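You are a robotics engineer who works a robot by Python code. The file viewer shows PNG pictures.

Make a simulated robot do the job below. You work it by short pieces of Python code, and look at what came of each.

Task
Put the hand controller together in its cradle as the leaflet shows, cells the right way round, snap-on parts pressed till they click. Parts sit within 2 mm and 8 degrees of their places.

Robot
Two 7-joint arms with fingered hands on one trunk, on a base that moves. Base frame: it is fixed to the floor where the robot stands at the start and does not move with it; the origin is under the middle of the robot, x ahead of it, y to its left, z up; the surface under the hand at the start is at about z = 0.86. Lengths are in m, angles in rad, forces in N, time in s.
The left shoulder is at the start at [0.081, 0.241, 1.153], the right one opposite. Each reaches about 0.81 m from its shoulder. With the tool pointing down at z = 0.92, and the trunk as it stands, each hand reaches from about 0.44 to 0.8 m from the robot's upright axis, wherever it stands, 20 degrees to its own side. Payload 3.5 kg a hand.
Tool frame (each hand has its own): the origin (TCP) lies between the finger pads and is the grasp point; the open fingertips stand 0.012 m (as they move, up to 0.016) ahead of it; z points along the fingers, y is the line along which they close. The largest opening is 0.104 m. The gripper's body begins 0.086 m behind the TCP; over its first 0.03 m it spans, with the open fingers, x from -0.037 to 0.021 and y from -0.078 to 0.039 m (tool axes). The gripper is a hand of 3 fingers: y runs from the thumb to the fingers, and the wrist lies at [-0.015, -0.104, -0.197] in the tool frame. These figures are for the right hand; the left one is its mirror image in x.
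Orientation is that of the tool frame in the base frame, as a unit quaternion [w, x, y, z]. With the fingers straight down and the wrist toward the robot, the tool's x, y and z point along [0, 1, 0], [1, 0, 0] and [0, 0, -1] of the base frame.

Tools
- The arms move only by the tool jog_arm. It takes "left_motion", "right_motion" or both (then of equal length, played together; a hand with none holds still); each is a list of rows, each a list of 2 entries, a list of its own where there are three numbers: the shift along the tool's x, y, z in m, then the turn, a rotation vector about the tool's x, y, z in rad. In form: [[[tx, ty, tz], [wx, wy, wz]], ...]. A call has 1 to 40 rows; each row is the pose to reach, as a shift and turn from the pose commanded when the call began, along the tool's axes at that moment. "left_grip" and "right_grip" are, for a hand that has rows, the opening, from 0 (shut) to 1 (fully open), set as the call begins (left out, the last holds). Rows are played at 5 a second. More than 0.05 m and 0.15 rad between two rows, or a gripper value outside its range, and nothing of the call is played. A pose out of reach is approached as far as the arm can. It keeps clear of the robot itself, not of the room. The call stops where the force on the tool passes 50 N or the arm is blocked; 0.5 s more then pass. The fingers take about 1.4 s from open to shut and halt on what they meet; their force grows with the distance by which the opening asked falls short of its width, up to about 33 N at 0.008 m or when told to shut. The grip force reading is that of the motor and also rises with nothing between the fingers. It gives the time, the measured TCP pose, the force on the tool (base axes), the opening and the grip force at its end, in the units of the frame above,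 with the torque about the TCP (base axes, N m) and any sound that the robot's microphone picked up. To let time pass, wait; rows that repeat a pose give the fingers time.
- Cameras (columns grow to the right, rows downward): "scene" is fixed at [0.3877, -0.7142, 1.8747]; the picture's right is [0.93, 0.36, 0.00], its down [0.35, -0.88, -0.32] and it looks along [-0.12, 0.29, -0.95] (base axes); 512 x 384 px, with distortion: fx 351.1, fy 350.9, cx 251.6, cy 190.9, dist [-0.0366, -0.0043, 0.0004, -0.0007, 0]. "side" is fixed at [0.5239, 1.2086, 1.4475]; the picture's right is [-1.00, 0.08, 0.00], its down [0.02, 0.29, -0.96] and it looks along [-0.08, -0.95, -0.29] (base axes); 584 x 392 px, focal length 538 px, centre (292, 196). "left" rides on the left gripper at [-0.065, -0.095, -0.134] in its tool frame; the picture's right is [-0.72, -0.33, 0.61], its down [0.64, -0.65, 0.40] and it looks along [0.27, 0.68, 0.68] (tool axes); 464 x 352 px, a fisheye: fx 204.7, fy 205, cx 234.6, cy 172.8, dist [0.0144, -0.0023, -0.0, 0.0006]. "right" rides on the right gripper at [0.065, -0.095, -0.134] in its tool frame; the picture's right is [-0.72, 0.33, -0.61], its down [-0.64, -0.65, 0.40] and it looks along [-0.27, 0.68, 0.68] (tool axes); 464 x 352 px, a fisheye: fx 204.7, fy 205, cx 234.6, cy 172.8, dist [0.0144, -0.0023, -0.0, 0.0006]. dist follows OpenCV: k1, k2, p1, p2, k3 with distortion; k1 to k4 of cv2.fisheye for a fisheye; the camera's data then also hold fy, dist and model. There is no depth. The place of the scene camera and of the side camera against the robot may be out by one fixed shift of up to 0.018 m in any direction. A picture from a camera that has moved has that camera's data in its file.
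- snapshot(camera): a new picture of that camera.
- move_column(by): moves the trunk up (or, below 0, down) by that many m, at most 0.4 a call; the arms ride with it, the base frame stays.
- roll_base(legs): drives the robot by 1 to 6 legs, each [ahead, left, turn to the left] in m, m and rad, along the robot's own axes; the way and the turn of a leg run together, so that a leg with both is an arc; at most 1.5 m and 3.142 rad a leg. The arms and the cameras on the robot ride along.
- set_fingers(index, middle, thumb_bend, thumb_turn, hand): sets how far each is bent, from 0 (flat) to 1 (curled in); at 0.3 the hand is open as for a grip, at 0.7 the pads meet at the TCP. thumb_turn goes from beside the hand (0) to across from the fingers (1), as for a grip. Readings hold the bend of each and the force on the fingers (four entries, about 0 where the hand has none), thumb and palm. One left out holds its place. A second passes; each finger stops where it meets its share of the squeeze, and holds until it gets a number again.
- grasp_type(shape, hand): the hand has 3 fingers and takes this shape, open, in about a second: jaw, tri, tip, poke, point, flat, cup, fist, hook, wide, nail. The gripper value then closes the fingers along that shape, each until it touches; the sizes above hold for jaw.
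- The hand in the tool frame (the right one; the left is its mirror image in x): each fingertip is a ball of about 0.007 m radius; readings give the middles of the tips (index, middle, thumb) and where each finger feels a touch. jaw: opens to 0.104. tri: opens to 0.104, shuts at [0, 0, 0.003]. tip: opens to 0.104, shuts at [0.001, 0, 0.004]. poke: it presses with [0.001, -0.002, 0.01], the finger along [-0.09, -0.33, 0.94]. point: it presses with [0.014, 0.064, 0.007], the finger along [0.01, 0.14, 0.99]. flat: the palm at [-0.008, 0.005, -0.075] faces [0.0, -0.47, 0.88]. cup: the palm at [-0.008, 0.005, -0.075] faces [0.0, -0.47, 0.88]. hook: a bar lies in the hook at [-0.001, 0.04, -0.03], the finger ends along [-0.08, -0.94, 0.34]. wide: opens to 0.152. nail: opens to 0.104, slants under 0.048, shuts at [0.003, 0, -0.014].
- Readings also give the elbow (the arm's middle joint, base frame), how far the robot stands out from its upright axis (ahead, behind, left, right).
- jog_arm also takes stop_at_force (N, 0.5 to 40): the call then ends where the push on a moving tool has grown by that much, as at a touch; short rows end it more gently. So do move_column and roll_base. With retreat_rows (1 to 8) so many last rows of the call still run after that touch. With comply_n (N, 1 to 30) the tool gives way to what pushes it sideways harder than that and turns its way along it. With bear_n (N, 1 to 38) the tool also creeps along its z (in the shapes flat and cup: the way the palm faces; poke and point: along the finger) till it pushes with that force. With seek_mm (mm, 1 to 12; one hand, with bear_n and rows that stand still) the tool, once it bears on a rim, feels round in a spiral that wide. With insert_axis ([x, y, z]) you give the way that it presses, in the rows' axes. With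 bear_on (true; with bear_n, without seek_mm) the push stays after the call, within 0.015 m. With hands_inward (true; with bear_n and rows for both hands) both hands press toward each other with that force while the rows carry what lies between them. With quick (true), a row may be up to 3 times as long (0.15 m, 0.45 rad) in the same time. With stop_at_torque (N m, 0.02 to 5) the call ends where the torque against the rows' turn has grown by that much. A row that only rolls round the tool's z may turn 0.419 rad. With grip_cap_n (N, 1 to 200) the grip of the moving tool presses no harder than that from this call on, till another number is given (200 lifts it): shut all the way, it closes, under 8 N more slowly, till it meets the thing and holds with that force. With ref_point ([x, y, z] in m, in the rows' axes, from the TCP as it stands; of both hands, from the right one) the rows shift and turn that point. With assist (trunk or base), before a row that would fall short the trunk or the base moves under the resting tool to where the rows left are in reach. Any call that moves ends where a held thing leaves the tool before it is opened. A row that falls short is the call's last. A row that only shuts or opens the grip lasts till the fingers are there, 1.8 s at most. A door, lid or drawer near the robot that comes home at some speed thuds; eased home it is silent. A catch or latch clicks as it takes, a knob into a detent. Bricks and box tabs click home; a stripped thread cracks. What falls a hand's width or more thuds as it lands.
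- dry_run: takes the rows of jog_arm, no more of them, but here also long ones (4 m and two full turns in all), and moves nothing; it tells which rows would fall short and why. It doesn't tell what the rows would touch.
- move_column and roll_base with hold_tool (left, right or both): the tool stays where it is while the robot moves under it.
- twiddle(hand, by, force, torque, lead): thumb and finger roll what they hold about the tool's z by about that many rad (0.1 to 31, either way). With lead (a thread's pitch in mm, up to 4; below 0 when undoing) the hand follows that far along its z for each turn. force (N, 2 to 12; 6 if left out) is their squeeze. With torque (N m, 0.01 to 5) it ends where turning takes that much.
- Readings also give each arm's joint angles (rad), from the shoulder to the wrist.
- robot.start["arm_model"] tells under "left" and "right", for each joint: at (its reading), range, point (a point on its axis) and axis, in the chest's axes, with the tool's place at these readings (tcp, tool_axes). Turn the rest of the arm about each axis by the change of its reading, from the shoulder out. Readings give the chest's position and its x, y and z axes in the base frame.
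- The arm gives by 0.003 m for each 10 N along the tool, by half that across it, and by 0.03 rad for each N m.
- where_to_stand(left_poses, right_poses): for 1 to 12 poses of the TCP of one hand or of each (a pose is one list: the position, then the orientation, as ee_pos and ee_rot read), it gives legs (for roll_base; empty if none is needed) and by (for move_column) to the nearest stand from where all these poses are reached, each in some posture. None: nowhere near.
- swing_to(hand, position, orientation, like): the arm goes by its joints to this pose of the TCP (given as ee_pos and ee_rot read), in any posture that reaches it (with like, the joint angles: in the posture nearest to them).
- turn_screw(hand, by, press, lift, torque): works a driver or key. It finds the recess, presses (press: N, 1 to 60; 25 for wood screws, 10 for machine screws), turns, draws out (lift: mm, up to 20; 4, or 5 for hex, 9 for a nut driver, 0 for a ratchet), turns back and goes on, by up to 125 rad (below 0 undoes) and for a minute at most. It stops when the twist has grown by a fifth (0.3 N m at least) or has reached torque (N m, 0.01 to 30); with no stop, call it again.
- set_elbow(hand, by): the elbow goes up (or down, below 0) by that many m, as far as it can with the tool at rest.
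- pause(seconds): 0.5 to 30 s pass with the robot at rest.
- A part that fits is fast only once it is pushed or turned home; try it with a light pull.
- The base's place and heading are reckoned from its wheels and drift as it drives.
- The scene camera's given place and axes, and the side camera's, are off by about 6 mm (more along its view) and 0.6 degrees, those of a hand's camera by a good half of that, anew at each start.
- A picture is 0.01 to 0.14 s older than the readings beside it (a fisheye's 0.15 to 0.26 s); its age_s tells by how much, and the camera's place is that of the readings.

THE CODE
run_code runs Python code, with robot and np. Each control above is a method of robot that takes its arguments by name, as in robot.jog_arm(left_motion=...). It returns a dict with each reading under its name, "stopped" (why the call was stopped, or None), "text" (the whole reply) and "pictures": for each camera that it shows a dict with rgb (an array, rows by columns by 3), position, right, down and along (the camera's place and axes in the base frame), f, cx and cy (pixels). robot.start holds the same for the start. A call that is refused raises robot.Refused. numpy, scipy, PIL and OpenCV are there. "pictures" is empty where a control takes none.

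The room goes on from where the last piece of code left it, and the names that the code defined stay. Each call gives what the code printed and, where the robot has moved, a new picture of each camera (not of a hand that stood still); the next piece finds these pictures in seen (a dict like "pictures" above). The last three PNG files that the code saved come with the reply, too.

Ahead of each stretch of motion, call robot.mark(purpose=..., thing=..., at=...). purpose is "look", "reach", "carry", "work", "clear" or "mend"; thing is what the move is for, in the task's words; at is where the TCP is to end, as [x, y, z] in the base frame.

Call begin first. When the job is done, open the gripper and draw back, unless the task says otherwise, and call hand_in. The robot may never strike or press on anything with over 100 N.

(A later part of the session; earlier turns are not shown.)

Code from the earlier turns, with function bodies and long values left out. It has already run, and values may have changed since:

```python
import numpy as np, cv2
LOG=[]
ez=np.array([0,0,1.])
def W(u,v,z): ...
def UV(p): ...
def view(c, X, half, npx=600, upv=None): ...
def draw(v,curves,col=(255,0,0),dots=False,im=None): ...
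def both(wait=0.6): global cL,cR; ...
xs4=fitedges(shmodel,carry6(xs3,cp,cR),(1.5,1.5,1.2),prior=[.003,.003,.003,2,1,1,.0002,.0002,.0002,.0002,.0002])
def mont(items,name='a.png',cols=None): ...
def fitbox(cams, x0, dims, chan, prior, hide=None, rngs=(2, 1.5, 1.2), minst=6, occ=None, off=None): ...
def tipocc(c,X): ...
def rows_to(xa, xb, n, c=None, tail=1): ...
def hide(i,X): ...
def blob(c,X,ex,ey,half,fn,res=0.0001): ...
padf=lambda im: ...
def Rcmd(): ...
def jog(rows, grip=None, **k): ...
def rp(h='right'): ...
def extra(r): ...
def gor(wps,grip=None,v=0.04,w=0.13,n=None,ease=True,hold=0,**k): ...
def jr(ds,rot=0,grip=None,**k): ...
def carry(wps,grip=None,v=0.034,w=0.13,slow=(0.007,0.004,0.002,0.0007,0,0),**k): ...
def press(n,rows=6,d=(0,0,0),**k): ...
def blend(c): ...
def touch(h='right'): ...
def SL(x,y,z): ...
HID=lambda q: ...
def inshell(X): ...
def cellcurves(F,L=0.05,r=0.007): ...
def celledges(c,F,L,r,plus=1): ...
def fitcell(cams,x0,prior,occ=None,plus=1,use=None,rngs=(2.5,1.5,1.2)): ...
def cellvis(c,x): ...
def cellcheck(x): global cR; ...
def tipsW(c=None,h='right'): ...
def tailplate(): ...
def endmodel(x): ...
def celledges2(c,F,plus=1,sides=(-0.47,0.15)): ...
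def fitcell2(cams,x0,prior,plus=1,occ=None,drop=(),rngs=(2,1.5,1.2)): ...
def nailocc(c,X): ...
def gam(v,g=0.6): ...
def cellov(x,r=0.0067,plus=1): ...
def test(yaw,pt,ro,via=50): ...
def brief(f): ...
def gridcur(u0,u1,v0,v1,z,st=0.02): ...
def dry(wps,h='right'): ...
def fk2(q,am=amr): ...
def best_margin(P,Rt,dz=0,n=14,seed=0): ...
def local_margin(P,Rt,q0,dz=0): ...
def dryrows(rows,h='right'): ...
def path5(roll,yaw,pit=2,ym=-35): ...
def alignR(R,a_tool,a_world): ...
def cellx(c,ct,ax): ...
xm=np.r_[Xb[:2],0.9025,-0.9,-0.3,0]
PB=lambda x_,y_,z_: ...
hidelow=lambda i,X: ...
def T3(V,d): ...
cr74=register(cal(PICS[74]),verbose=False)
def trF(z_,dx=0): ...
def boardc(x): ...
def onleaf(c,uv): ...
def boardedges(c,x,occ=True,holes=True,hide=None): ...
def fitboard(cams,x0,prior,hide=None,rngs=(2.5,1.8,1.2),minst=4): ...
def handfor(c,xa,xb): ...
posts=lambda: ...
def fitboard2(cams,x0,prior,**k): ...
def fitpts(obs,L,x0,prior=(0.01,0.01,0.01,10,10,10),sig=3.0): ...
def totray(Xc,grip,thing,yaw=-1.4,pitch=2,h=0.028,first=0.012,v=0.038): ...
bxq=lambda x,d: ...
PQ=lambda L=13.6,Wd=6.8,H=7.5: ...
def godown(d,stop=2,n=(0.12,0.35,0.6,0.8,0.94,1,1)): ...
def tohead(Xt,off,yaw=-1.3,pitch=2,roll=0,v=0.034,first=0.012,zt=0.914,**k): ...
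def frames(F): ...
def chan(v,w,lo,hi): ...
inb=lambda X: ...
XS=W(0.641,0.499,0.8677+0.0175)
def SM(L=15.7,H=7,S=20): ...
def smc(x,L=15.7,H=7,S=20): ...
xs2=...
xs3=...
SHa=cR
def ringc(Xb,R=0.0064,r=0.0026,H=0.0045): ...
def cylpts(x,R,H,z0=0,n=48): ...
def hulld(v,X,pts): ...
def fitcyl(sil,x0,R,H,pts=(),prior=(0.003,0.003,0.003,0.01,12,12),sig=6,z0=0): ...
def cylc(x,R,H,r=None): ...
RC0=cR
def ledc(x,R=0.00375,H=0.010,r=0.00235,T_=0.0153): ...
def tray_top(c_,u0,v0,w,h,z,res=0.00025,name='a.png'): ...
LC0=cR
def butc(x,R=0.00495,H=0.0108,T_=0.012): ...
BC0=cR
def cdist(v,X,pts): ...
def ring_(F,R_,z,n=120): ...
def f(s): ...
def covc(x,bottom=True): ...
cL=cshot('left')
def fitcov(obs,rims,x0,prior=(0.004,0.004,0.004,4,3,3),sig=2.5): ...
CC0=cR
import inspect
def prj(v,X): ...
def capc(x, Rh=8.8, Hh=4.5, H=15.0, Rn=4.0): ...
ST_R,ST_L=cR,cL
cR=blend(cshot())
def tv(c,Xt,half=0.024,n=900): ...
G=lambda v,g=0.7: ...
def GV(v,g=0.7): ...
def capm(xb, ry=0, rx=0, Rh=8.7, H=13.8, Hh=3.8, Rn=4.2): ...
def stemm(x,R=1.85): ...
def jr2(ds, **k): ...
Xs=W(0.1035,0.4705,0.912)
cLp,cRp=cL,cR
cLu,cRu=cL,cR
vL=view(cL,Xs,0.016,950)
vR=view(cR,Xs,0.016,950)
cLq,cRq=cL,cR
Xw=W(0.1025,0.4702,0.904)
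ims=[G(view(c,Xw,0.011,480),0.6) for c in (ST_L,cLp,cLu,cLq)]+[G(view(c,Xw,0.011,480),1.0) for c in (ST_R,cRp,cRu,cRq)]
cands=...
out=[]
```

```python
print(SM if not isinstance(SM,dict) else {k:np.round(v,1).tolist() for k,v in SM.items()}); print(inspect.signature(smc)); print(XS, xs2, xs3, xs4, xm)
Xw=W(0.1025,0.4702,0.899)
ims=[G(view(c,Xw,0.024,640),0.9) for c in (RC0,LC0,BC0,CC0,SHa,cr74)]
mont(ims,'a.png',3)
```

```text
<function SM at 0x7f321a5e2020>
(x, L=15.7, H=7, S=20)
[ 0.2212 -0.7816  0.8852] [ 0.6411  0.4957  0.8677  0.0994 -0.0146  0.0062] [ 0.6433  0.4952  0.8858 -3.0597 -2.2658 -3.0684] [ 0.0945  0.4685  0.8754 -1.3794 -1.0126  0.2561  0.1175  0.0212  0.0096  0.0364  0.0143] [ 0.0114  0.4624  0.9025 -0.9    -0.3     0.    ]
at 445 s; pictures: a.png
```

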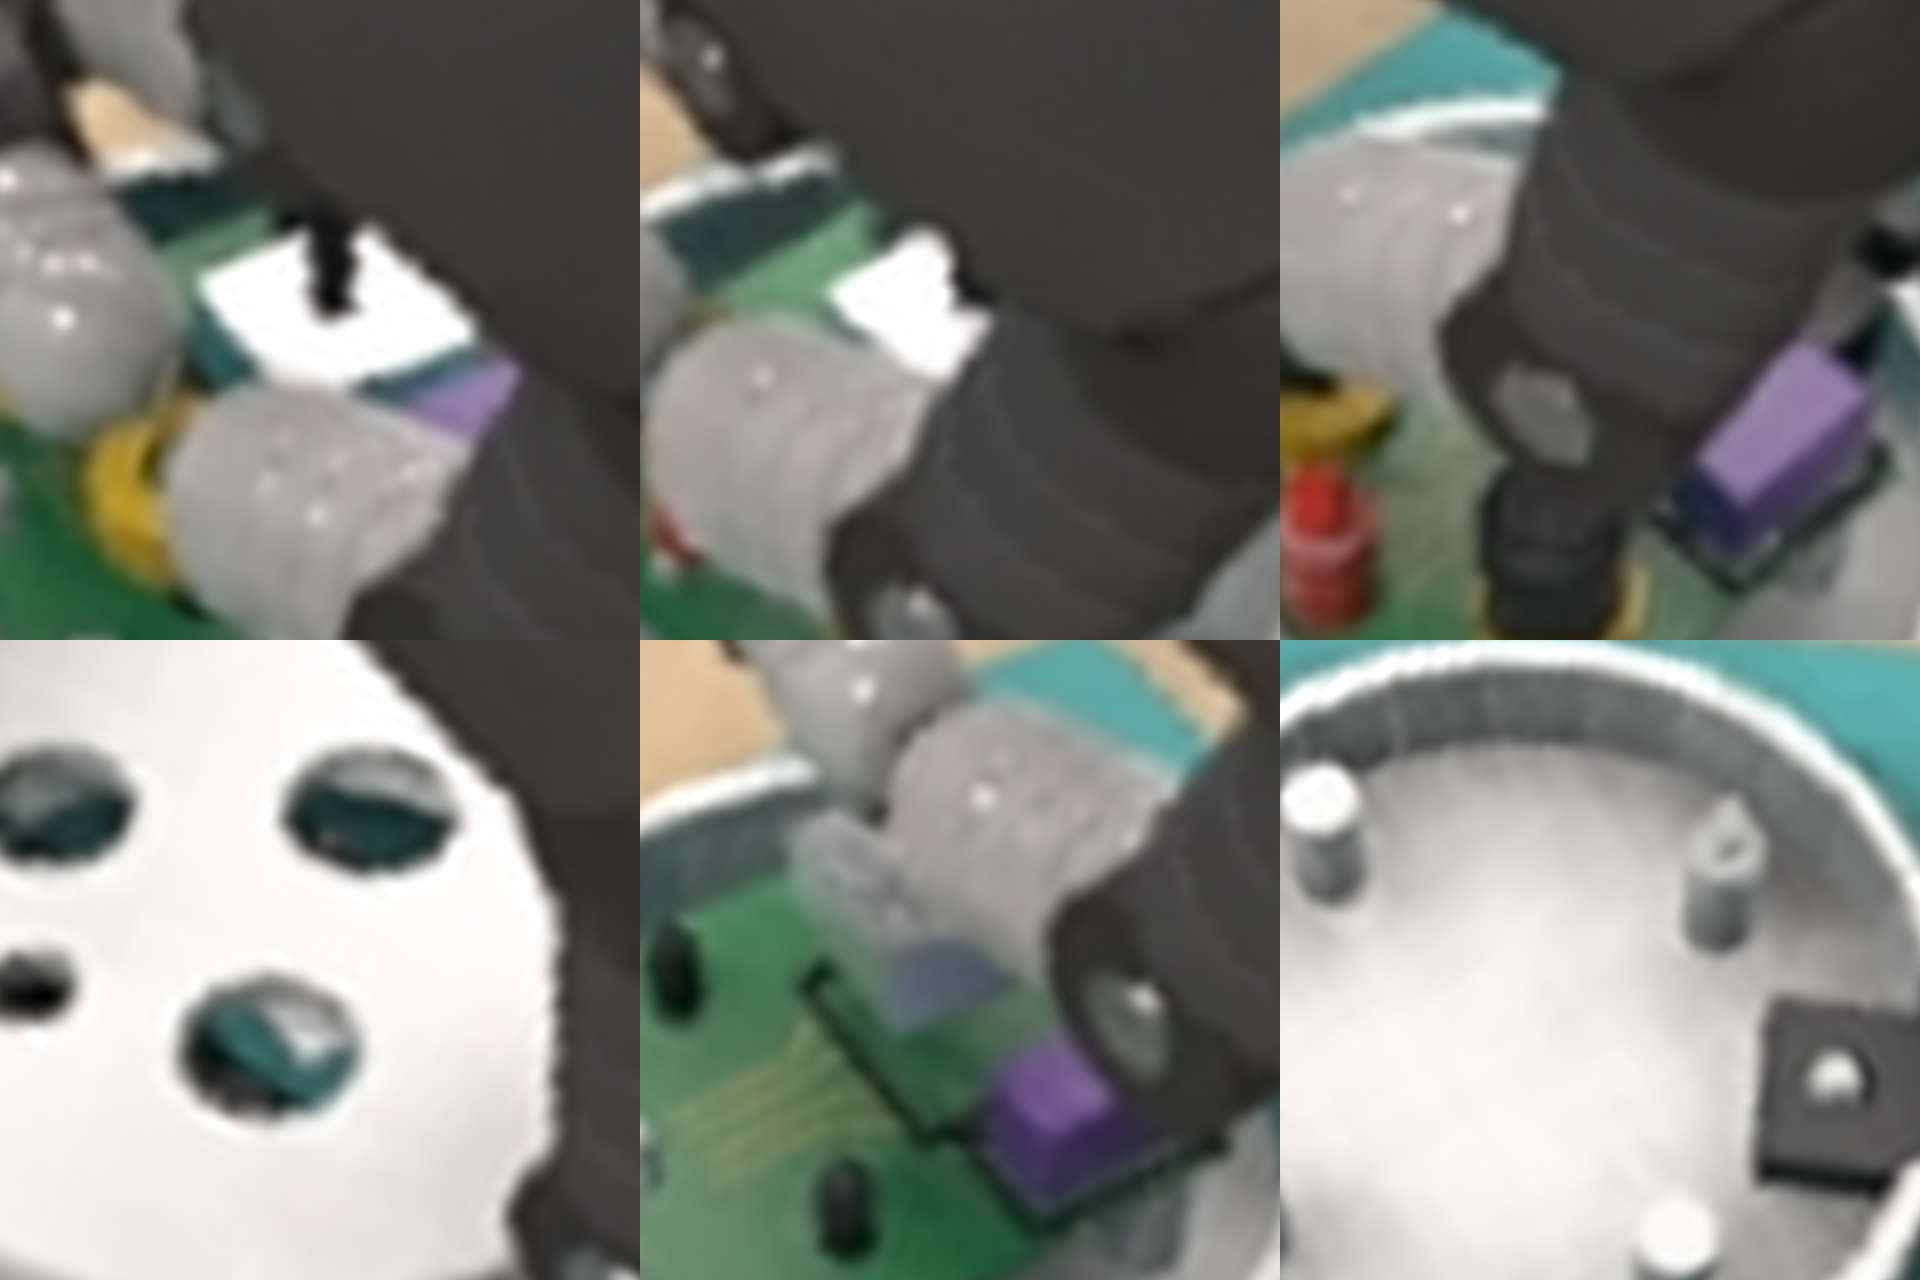

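```python
robot.mark(purpose='mend',thing='stick cap',at=[float(a) for a in W(0.1045,0.4705,0.9125)])
r=jr([(0,0,0.0012),(0,0,0.0025),(0,0,0.0025),(0,0,0.0025),(0,0,0.0025)])
touch(); print([ln for ln in r['text'].split('\n') if 'mean' in ln])
both(0); cLr,cRr=cL,cR
Xw=W(0.094,0.4705,0.901)
ims=[G(view(c,Xw,0.04,900),0.7) for c in (cLq,cLr)]
Xw=W(0.1025,0.4702,0.906)
ims+=[G(view(cLr,Xw,0.014,900),0.5),G(view(cRr,Xw,0.014,900),0.8)]
mont(ims,'a.png',2)
```

```text
t 445.8 uvz [0.1036 0.471  0.9126] ang [-1.4 -0.2 -5.9] F [-0.2 -0.5 -0.6] open 0.0107 ff 3.9 0.0 4.1 
   touch [[0.0018, 0.0071, -0.0076], None, [0.0021, -0.0097, -0.0084]] tips [0.0029, 0.0121, -0.0132] [0.0031, -0.0163, -0.0139] 
['left_mean force: [-0.15, -0.08, 0.01]', 'right_mean force: [-0.21, -0.09, -0.72]']
reg n 42 rms px 0.09 d [-0.9 -0.1  0.9 -0.7 -0.1  1.2] tcp [0.1036 0.4715 0.9122]
   reg ang [-1.55 -0.21 -5.82] cam [0.1041 0.4714 0.9134]
at 446 s; pictures: scene, side, a.png
```

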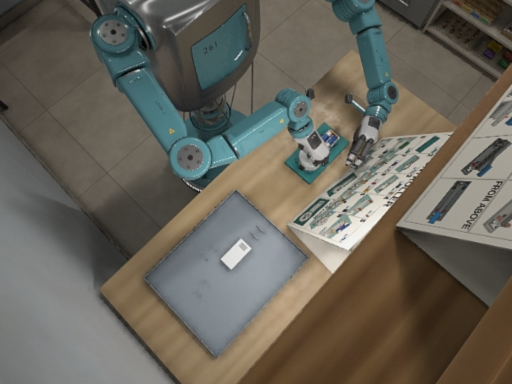

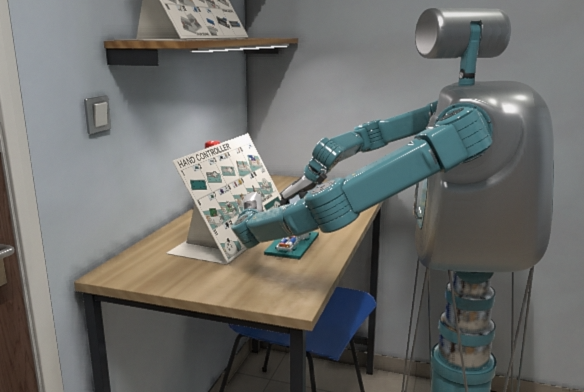

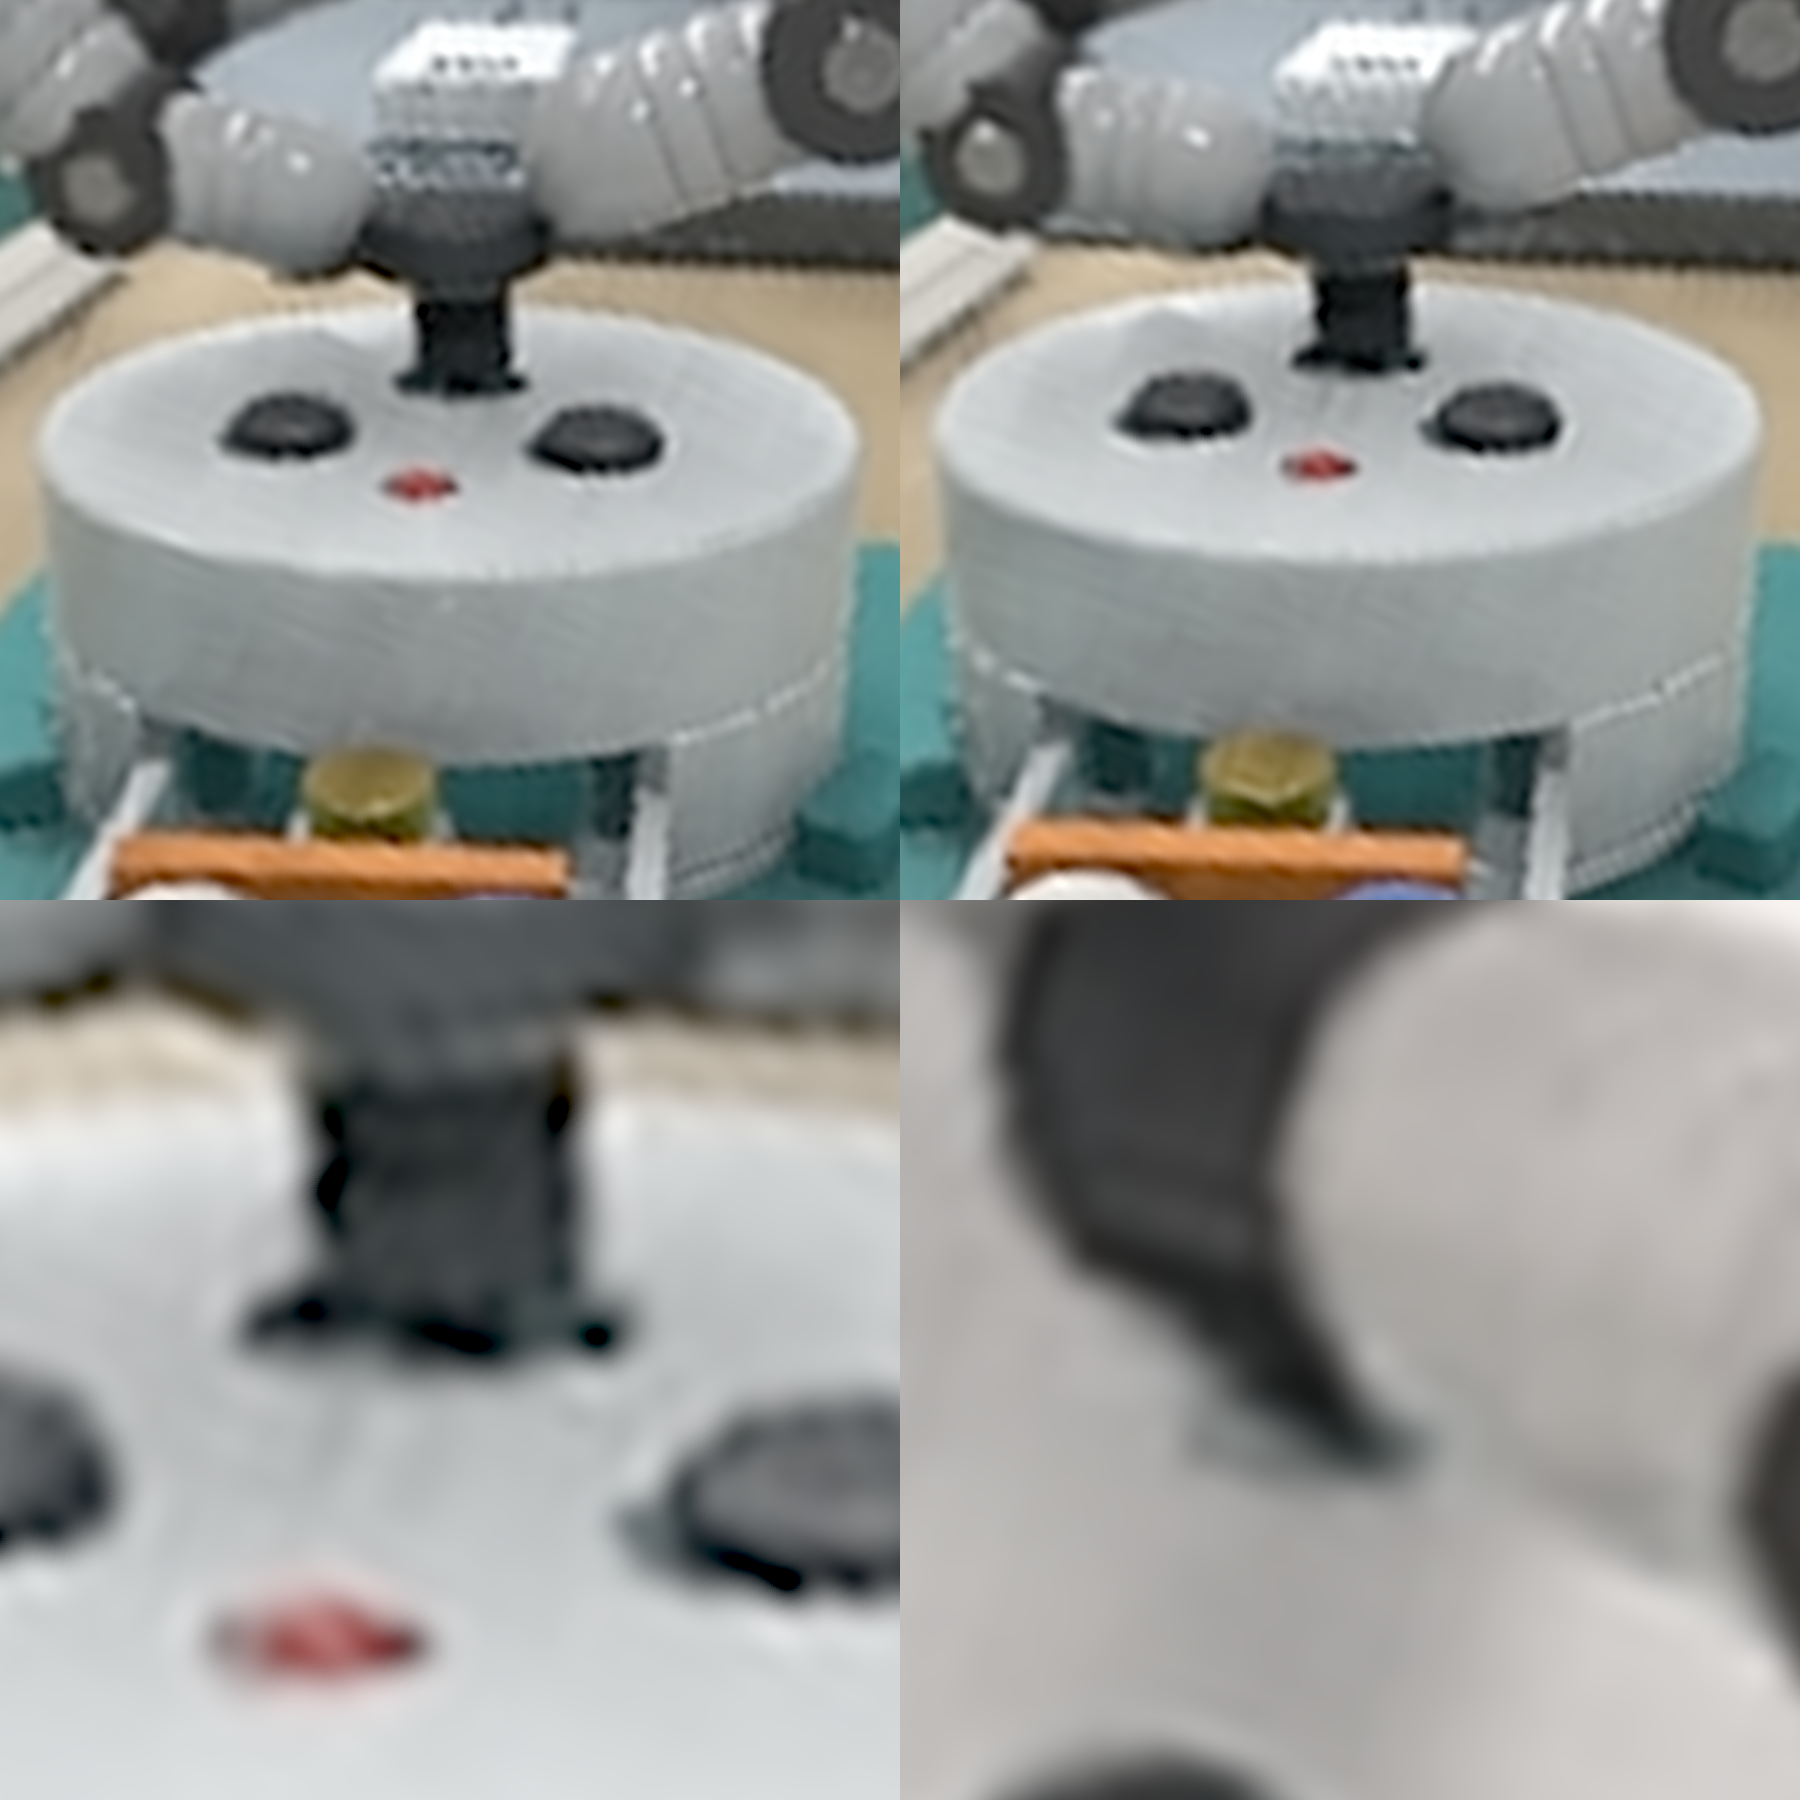

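```python
for L in LOG:
    t=L.get('t',0)
    if 186<t<222 or 297<t<303:
        print(t,L.get('right_shape'),L.get('right_opening'),np.round(UV(L['right_ee_pos']),4),np.round(L.get('right_wrist_force'),1),L.get('right_touch'),'|',L.get('right_fingertips')[0],L.get('right_fingertips')[2],[ln for ln in L['text'].split('\n') if 'heard' in ln])
print(brief(press)); print(brief(jog))
```

```text
186.3 nail 0.0051 [-0.015   0.4736  0.8899] [1.8 3.9 2.8] [None, None, [-0.0039, -0.0114, -0.0113]] | [0.0036, 0.0103, -0.0132] [0.0026, -0.0099, -0.0148] []
187.7 nail 0.0046 [-0.0172  0.4724  0.8873] [1.7 3.8 2.6] [None, None, [-0.0039, -0.0112, -0.0113]] | [0.0036, 0.0103, -0.0132] [0.0023, -0.0103, -0.0149] []
189.7 nail 0.0051 [-0.0185  0.4737  0.8849] [ 0.6 -0.5  4.6] [None, None, [0.0002, -0.0107, -0.0091]] | [0.0036, 0.0103, -0.0132] [0.0012, -0.0105, -0.0162] ['heard: snap']
191.6 nail 0.0051 [0.006  0.4735 0.8931] [-0.2  1.2  0.4] None | [0.0036, 0.0103, -0.0132] [0.0032, -0.0093, -0.0138] ['heard: pop']
193.5 nail 0.0343 [-0.016   0.4715  0.8859] [-0.1 -0.3 -0.7] None | [0.002, 0.0248, -0.0125] [0.002, -0.0245, -0.0149] []
194.8 nail 0.0345 [-0.0156  0.4725  0.8759] [ 0.9 -0.4  0.8] [None, None, [-0.0019, -0.0216, -0.007]] | [0.002, 0.0248, -0.0125] [0.002, -0.0245, -0.0149] []
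195.8 nail 0.0274 [-0.0154  0.4728  0.8755] [-0.1  0.1  0.2] [[0.0002, 0.0137, -0.0128], None, [0.002, -0.0178, -0.0129]] | [0.0021, 0.0193, -0.014] [0.0026, -0.0214, -0.0159] []
196.9 nail 0.0254 [-0.0164  0.4726  0.8789] [-0.8 -0.8  0.2] [[0.002, 0.0159, -0.0137], None, [0.0004, -0.015, -0.0137]] | [0.0032, 0.0199, -0.0127] [0.0025, -0.021, -0.015] []
199.2 nail 0.0254 [-0.0159  0.4732  0.879 ] [-0.2  0.  -0.3] [[0.0024, 0.0154, -0.0136], None, [0.0006, -0.0151, -0.0121]] | [0.0032, 0.0199, -0.0127] [0.0025, -0.021, -0.015] []
201.2 nail 0.0345 [-0.0159  0.4739  0.8902] [ 0.4 -0.7 -0.2] None | [0.0018, 0.0235, -0.0136] [0.0024, -0.0245, -0.016] []
203.3 nail 0.0042 [-0.0159  0.474   0.8902] [-0.2  0.1 -0.3] None | [0.0038, 0.0073, -0.015] [0.0026, -0.0089, -0.0155] []
204.2 nail 0.0042 [-0.0145  0.4734  0.8865] [-0.7 -0.6  0. ] None | [0.0027, 0.0086, -0.0137] [0.0036, -0.0099, -0.0151] []
206.4 nail 0.0054 [-0.0163  0.4731  0.8843] [-0.6  0.9  8.1] [[0.0021, 0.0091, -0.0073], None, [0.0024, -0.0098, -0.0079]] | [0.0027, 0.0086, -0.0137] [0.0029, -0.0102, -0.0152] ['heard: snap']
207.6 nail 0.0054 [-0.0153  0.4727  0.8871] [ 1.4 -0.8  1.5] [None, None, [0.0016, -0.0107, -0.0053]] | [0.0027, 0.0086, -0.0137] [0.0027, -0.0123, -0.0141] []
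208.8 nail 0.0384 [-0.015   0.4736  0.8873] [ 0.5 -0.2  0.4] None | [0.001, 0.0252, -0.0143] [0.0004, -0.0267, -0.0147] []
210.0 nail 0.0365 [-0.0175  0.4735  0.8771] [ 0.2  0.  -1. ] None | [0.001, 0.0252, -0.0143] [0.0009, -0.026, -0.0155] []
211.3 nail 0.025 [-0.0178  0.4732  0.8773] [-0.1 -0.1  0.1] [[0.0013, 0.0132, -0.0131], None, [-0.0001, -0.0161, -0.0108]] | [0.0017, 0.0192, -0.0128] [0.0022, -0.0218, -0.0158] []
212.6 nail 0.0245 [-0.0171  0.4724  0.8791] [ 0.6  0.8 -1. ] [[0.0014, 0.0139, -0.013], None, [0.0015, -0.0163, -0.0122]] | [0.003, 0.0189, -0.0135] [0.0022, -0.0218, -0.0158] []
213.3 nail 0.0245 [-0.0162  0.4731  0.8777] [ 0.3  0.4 -0.1] [[0.0031, 0.0134, -0.0132], None, [0.0006, -0.0159, -0.0127]] | [0.003, 0.0189, -0.0135] [0.0022, -0.0218, -0.0158] []
215.0 nail 0.0347 [-0.0151  0.4725  0.8899] [ 0.6  0.9 -0.2] None | [0.0015, 0.0252, -0.0142] [0.0026, -0.0266, -0.0134] []
217.1 nail 0.0053 [0.0437 0.472  0.8904] [0.7 0.1 1.1] None | [0.0032, 0.0089, -0.014] [0.0036, -0.0101, -0.0153] []
217.8 nail 0.0049 [0.042  0.4714 0.8876] [ 0.7 -0.1  0. ] None | [0.0032, 0.0089, -0.014] [0.0036, -0.0101, -0.0153] []
219.8 nail 0.0043 [0.0427 0.4725 0.8854] [-0.6 -0.8  7.9] [[0.0042, 0.007, -0.0075], None, [0.0018, -0.0104, -0.0077]] | [0.0035, 0.0097, -0.0133] [0.0023, -0.0097, -0.0153] ['heard: snap']
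220.9 nail 0.0054 [0.043  0.4719 0.8874] [-0.1  0.6  0.1] None | [0.0034, 0.0106, -0.0136] [0.0023, -0.0107, -0.0155] []
298.1 nail 0.0003 [0.1056 0.4723 0.8962] [ 0.1 -0.7 -0.7] [[0.0038, 0.0002, -0.0142], None, [0.0034, -0.0039, -0.0142]] | [0.0041, 0.0047, -0.0125] [0.0029, -0.01, -0.0143] []
299.1 nail 0.0003 [0.1075 0.4732 0.8956] [ 0.3  0.4 -0.6] [[0.004, -0.0002, -0.0139], None, [0.0036, -0.004, -0.0144]] | [0.0041, 0.0047, -0.0125] [0.0029, -0.01, -0.0143] []
300.9 nail 0.0003 [0.1067 0.4738 0.8915] [-1.6  0.3  6.5] [[0.0047, 0.0003, -0.0133], None, [0.0029, -0.0069, -0.0122]] | [0.0036, 0.0047, -0.0138] [0.0016, -0.0109, -0.0164] ['heard: snap']
301.4 nail 0.0003 [0.1067 0.4738 0.8917] [-0.3  0.5  3.6] [[0.0037, 0.0003, -0.0139], None, [0.0031, -0.006, -0.012]] | [0.0036, 0.0047, -0.0138] [0.0016, -0.0109, -0.0164] []
jr + NULL d <LIS1> rows * <TUP1> n pose + NULL 'right' (1) 1 [] T ez unary_negative @ tolist + NULL|self (0) ('bear_n', 'insert_axis') <CON2> k dict_merge (1) RET;
pose + NULL 'right' (1) 1 [] =R0; CH 'S' [] to_bool pop_jump_if_true:to L1 CH 'S' [] append + NULL|self R0 copy + NULL|self (0) (1) ; Rcmd + NULL (0) T R0 @ =M, rows; get_iter t w a swap <LIS0> swap get_iter for_iter:to L7 unpack_sequence =t, w; M np array + NULL|self t (1) @ get_iter a swap <LIS0> swap get_iter for_iter:to L4 =a; float + NULL a (1) list_append jump_backward:to L3 end_for ; swap =a; M np array + NULL|self w (1) @ get_iter a swap <LIS0> swap get_iter for_iter:to L6 =a; float + NULL a (1) list_append jump_backward:to L5 end_for ; swap =a; <LIS2> list_append jump_backward:to L2 end_for ; =rr; =w; =t; =a; grip pop_jump_if_none:to L8 float + NULL grip (1) k 'right_grip' =; 'insert_axis' k contains_op pop_jump_if_false:to L11 M np array + NULL|self k 'insert_axis' [] (1) @ get_iter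 a swap <LIS0> swap get_iter for_iter:to L10 =a; float + NULL a (1) list_append jump_backward:to L9 end_for ; swap =a; k 'insert_axis' =; note + NULL robot jog_arm () 'right_motion' rr <MAP1> k dict_merge (1) (1) =r; pose + NULL 'right' (1) 1 [] =R1; CH 'Q' [] Rot from_rotvec + NULL|self rr -1 [] 1 [] (1) as_matrix + NULL|self (0) @ =Q; Rot from_matrix + NULL|self Rcmd + NULL (0) CH 'Q' [] T @ Q @ T R1 @ (1) magnitude + NULL|self (0) 0.02 compare_op:bool(>) pop_jump_if_true:to L12 r 'stopped' [] to_bool pop_jump_if_false:to L13 np linalg norm + NULL|self rr -1 [] 1 [] (1) 0.02 compare_op:bool(>) pop_jump_if_false:to L13 CH 'Q' [] Rcmd + NULL (0) T @ R1 @ =Q; print + NULL '   (chain reset)' (1) ; Q CH 'Q' =; CH 'S' [] append + NULL|self R1, Q T @ (1) ; rp + NULL (0) ; extra + NULL r (1) ; r RET; swap ; swap =a; reraise swap ; swap =a; reraise swap ; swap =a; =w; =t; reraise swap ; swap =a; reraise
at 446 s; pictures: none, as the robot has not moved
```

```python
robot.mark(purpose='mend',thing='stick module',at=[float(a) for a in W(0.1037,0.4708,0.9085)])
r=jr([(0,-0.0002,-0.0015),(0,-0.0003,-0.0028),(0,-0.0003,-0.0038),(0,-0.0003,-0.0038),(0,-0.0003,-0.0038),(0,-0.0003,-0.0038)],stop_at_force=2.5)
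touch(); print([ln for ln in r['text'].split('\n') if 'mean' in ln])
both(0); cLt,cRt=cL,cR
Xw=W(0.1025,0.4702,0.908)
ims=[G(view(c,Xw,0.018,480),0.55) for c in (cLp,cLu,cLq,cLt)]+[G(view(c,Xw,0.018,480),0.8) for c in (cRp,cRu,cRq,cRt)]
mont(ims,'a.png',4)
```

```text
t 447.2 uvz [0.1046 0.4698 0.9097] ang [-1.4 -0.2 -5.9] F [-0.5  0.4  0. ] open 0.0107 ff 4.3 0.0 4.3 
   touch [[0.0024, 0.0071, -0.0081], None, [0.0024, -0.0108, -0.0073]] tips [0.0029, 0.0121, -0.0132] [0.0031, -0.0163, -0.0139] 
['left_mean force: [0.24, -0.05, 0.2]', 'right_mean force: [0.31, -0.13, 0.83]']
reg n 42 rms px 0.35 d [-0.4 -0.2  1.3 -0.4 -0.6  1.5] tcp [0.1041 0.4705 0.9091]
   reg ang [-1.52 -0.23 -5.82] cam [0.1043 0.4699 0.9103]
at 447 s; pictures: scene, right, side, a.png
```

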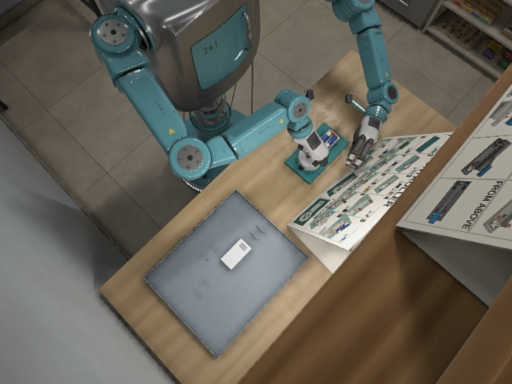

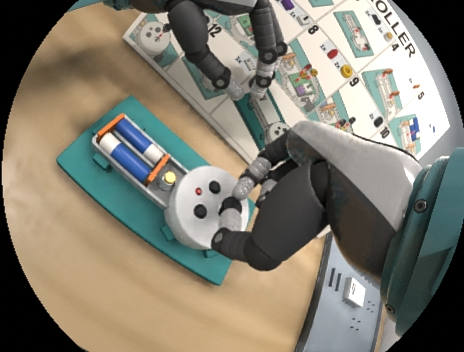

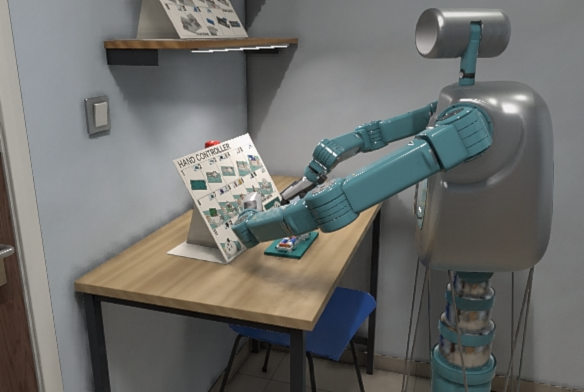

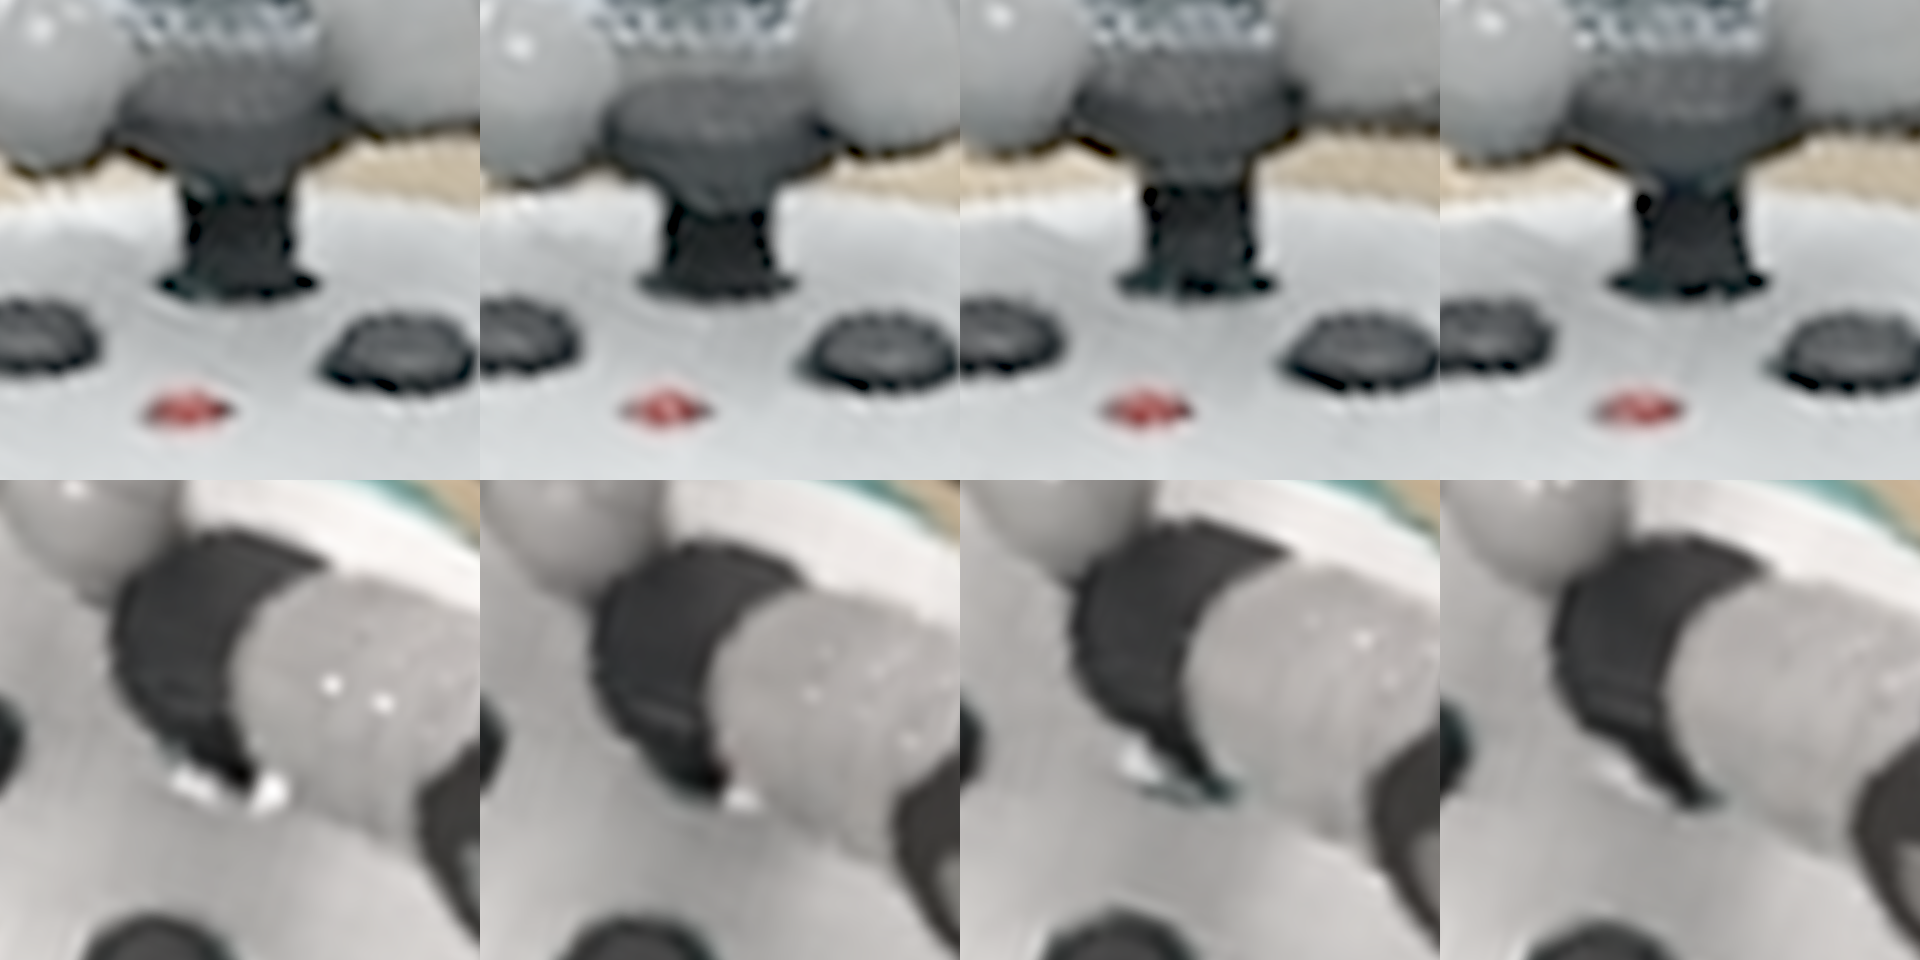

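```python
robot.mark(purpose='mend',thing='stick module',at=[float(a) for a in W(0.105,0.461,0.912)])
r=jr([(0,0,0.0003),(0,0,0.0003),(0,0,0.002),(0,0,0.006),(0,-0.001,0.0085)],grip=0.24)
r=jr([(0.0003,-0.004,0.0005),(0.0006,-0.0075,0),(0.0006,-0.0085,-0.0005),(0.0006,-0.0085,-0.0005),(0.0006,-0.0085,-0.0005)],grip=0.04)
touch()
both(0); cLv,cRv=cL,cR
tw=tipsW(cR); print([np.round(UV(t),4) for t in tw])
Xw=W(0.1025,0.4697,0.918)
vL=view(cL,Xw,0.022,950); vR=view(cR,Xw,0.022,950)
xb=[0.1025,0.4695,0.9058]
mont([G(vL,0.55),G(vR,0.7)]+[draw(GV(v,0.6),capm(xb)) for v in (vL,vR)],'a.png',2)
```

```text
t 449.4 uvz [0.1033 0.4686 0.917 ] ang [-1.4 -0.2 -5.9] F [0.  0.2 0.4] open 0.0253 ff 0.0 0.1 0.0 
t 450.9 uvz [0.1034 0.461  0.9178] ang [-1.4 -0.2 -5.9] F [ 0.4 -0.9 -0.2] open 0.0064 ff 0.1 0.0 0.1 
   touch None tips [0.0022, 0.0088, -0.0144] [0.0031, -0.0122, -0.0152] 
reg n 44 rms px 0.07 d [-0.4  0.4  0.9 -1.6  1.8  0.5] tcp [0.104  0.4613 0.9169]
   reg ang [-1.51 -0.21 -5.9 ] cam [0.1035 0.4613 0.9179]
[array([0.1021, 0.4718, 0.9323]), array([0.1137, 0.4626, 0.967 ]), array([0.1006, 0.4511, 0.9353])]
at 451 s; pictures: scene, right, side, a.png
```

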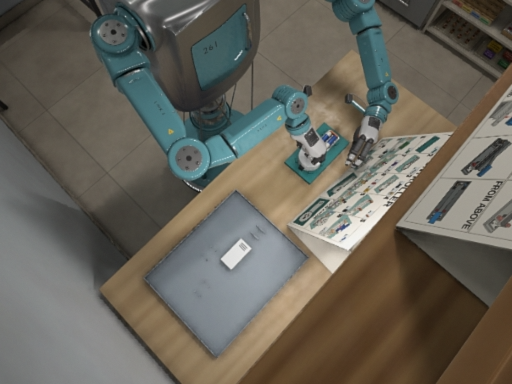

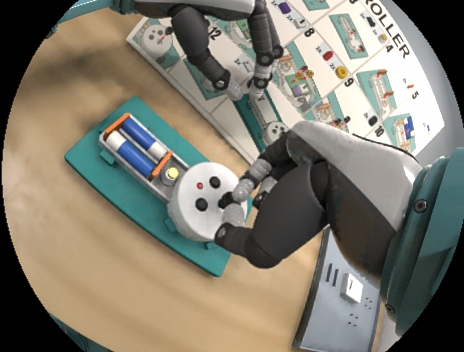

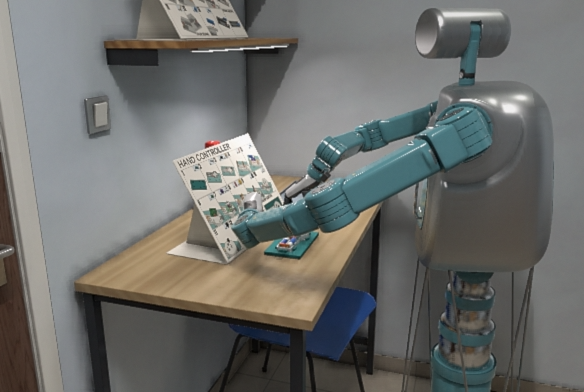

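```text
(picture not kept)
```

```python
def topv(c,z,u0=0.1,v0=0.47,half=0.03,n=900):
    # orthographic resample of camera c onto the plane z
    v=view(c,W(u0,v0,z),half*1.6,1400)
    g=np.linspace(-half,half,n); U,V=np.meshgrid(u0+g,v0-g)
    eu=W(1,0,0); ev=W(0,1,0)
    X=U[...,None]*eu+V[...,None]*ev+z*ez-np.array(v['position'])
    zz=X@np.array(v['along']); px=v['cx']+v['f']*(X@np.array(v['right']))/zz; py=v['cy']+v['f']*(X@np.array(v['down']))/zz
    return cv2.remap(np.clip(v['rgb'],0,255).astype(np.float32),px.astype(np.float32),py.astype(np.float32),cv2.INTER_LINEAR)
import cv2
def gridim(im,n=900,half=0.03,u0=0.1,v0=0.47):
    im=np.clip(255*(np.clip(im,0,255)/255.)**0.8,0,255).astype(np.uint8).copy()
    for k in range(-2,3):
        p=int(round((k*0.01+half)/(2*half)*(n-1)))
        cv2.line(im,(p,0),(p,n),(0,160,255),1); cv2.line(im,(0,p),(n,p),(0,160,255),1)
    return im
mont([gridim(topv(c,0.9045)) for c in (ST_R,cRp,cRu,cRv)],'a.png',2)
```

```text
at 451 s; pictures: a.png
```

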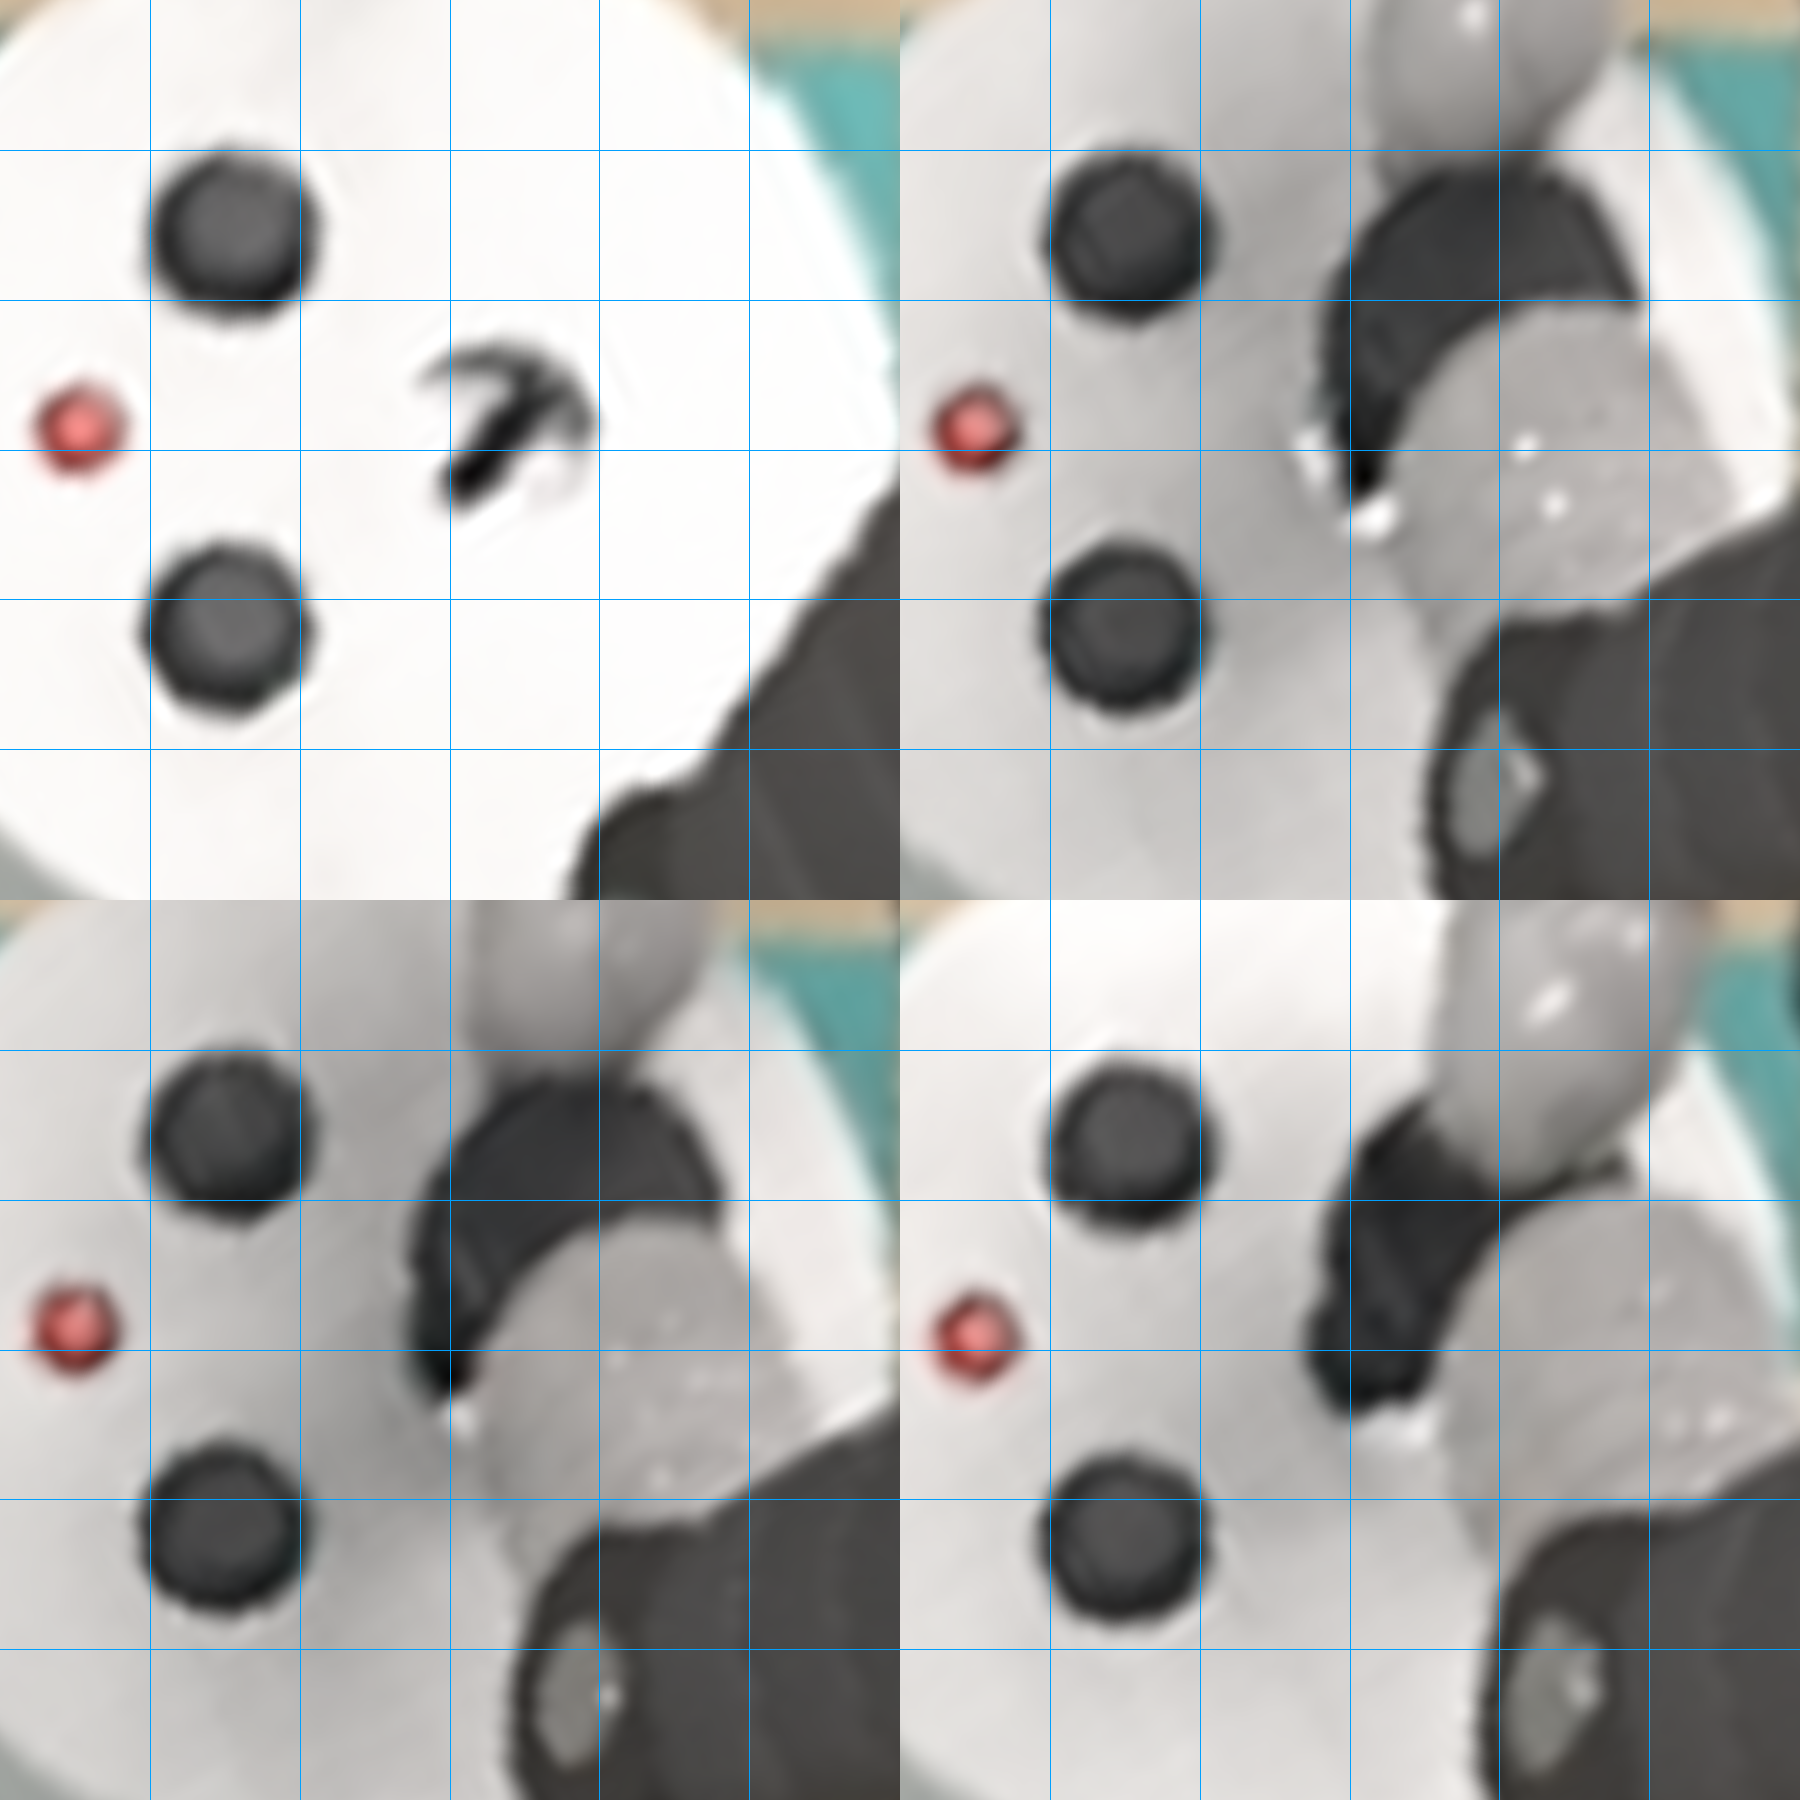

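```python
r=jr([(0.0005,-0.0022,-0.0003),(0.0008,-0.0036,-0.001),(0.0008,-0.0037,-0.0022),(0.0008,-0.0037,-0.0026),(0.0008,-0.0037,-0.0026),(0.0008,-0.0037,-0.0026)],stop_at_force=2)
touch()
both(0); cLw,cRw=cL,cR
tw=tipsW(cR); print([np.round(UV(t),4) for t in tw])
vL=view(cL,Xw,0.022,950); vR=view(cR,Xw,0.022,950)
mont([G(vL,0.55),G(vR,0.7)],'a.png',2)
```

```text
t 452.3 uvz [0.1062 0.4565 0.916 ] ang [-1.4 -0.2 -5.9] F [0.2 0.2 1.2] open 0.0041 ff 1.1 0.0 0.0 
   touch [[0.0073, 0.0127, -0.0053], None, None] tips [0.0032, 0.0097, -0.0126] [0.003, -0.0099, -0.0155] 
reg n 46 rms px 0.11 d [ 0.4 -0.3 -0.1  0.2  0.5  0.7] tcp [0.1058 0.4573 0.9144]
   reg ang [-1.5  -0.23 -5.8 ] cam [0.1058 0.457  0.914 ]
[array([0.1029, 0.4686, 0.9279]), array([0.1149, 0.4578, 0.9628]), array([0.1026, 0.4494, 0.9328])]
at 452 s; pictures: scene, right, side, a.png
```

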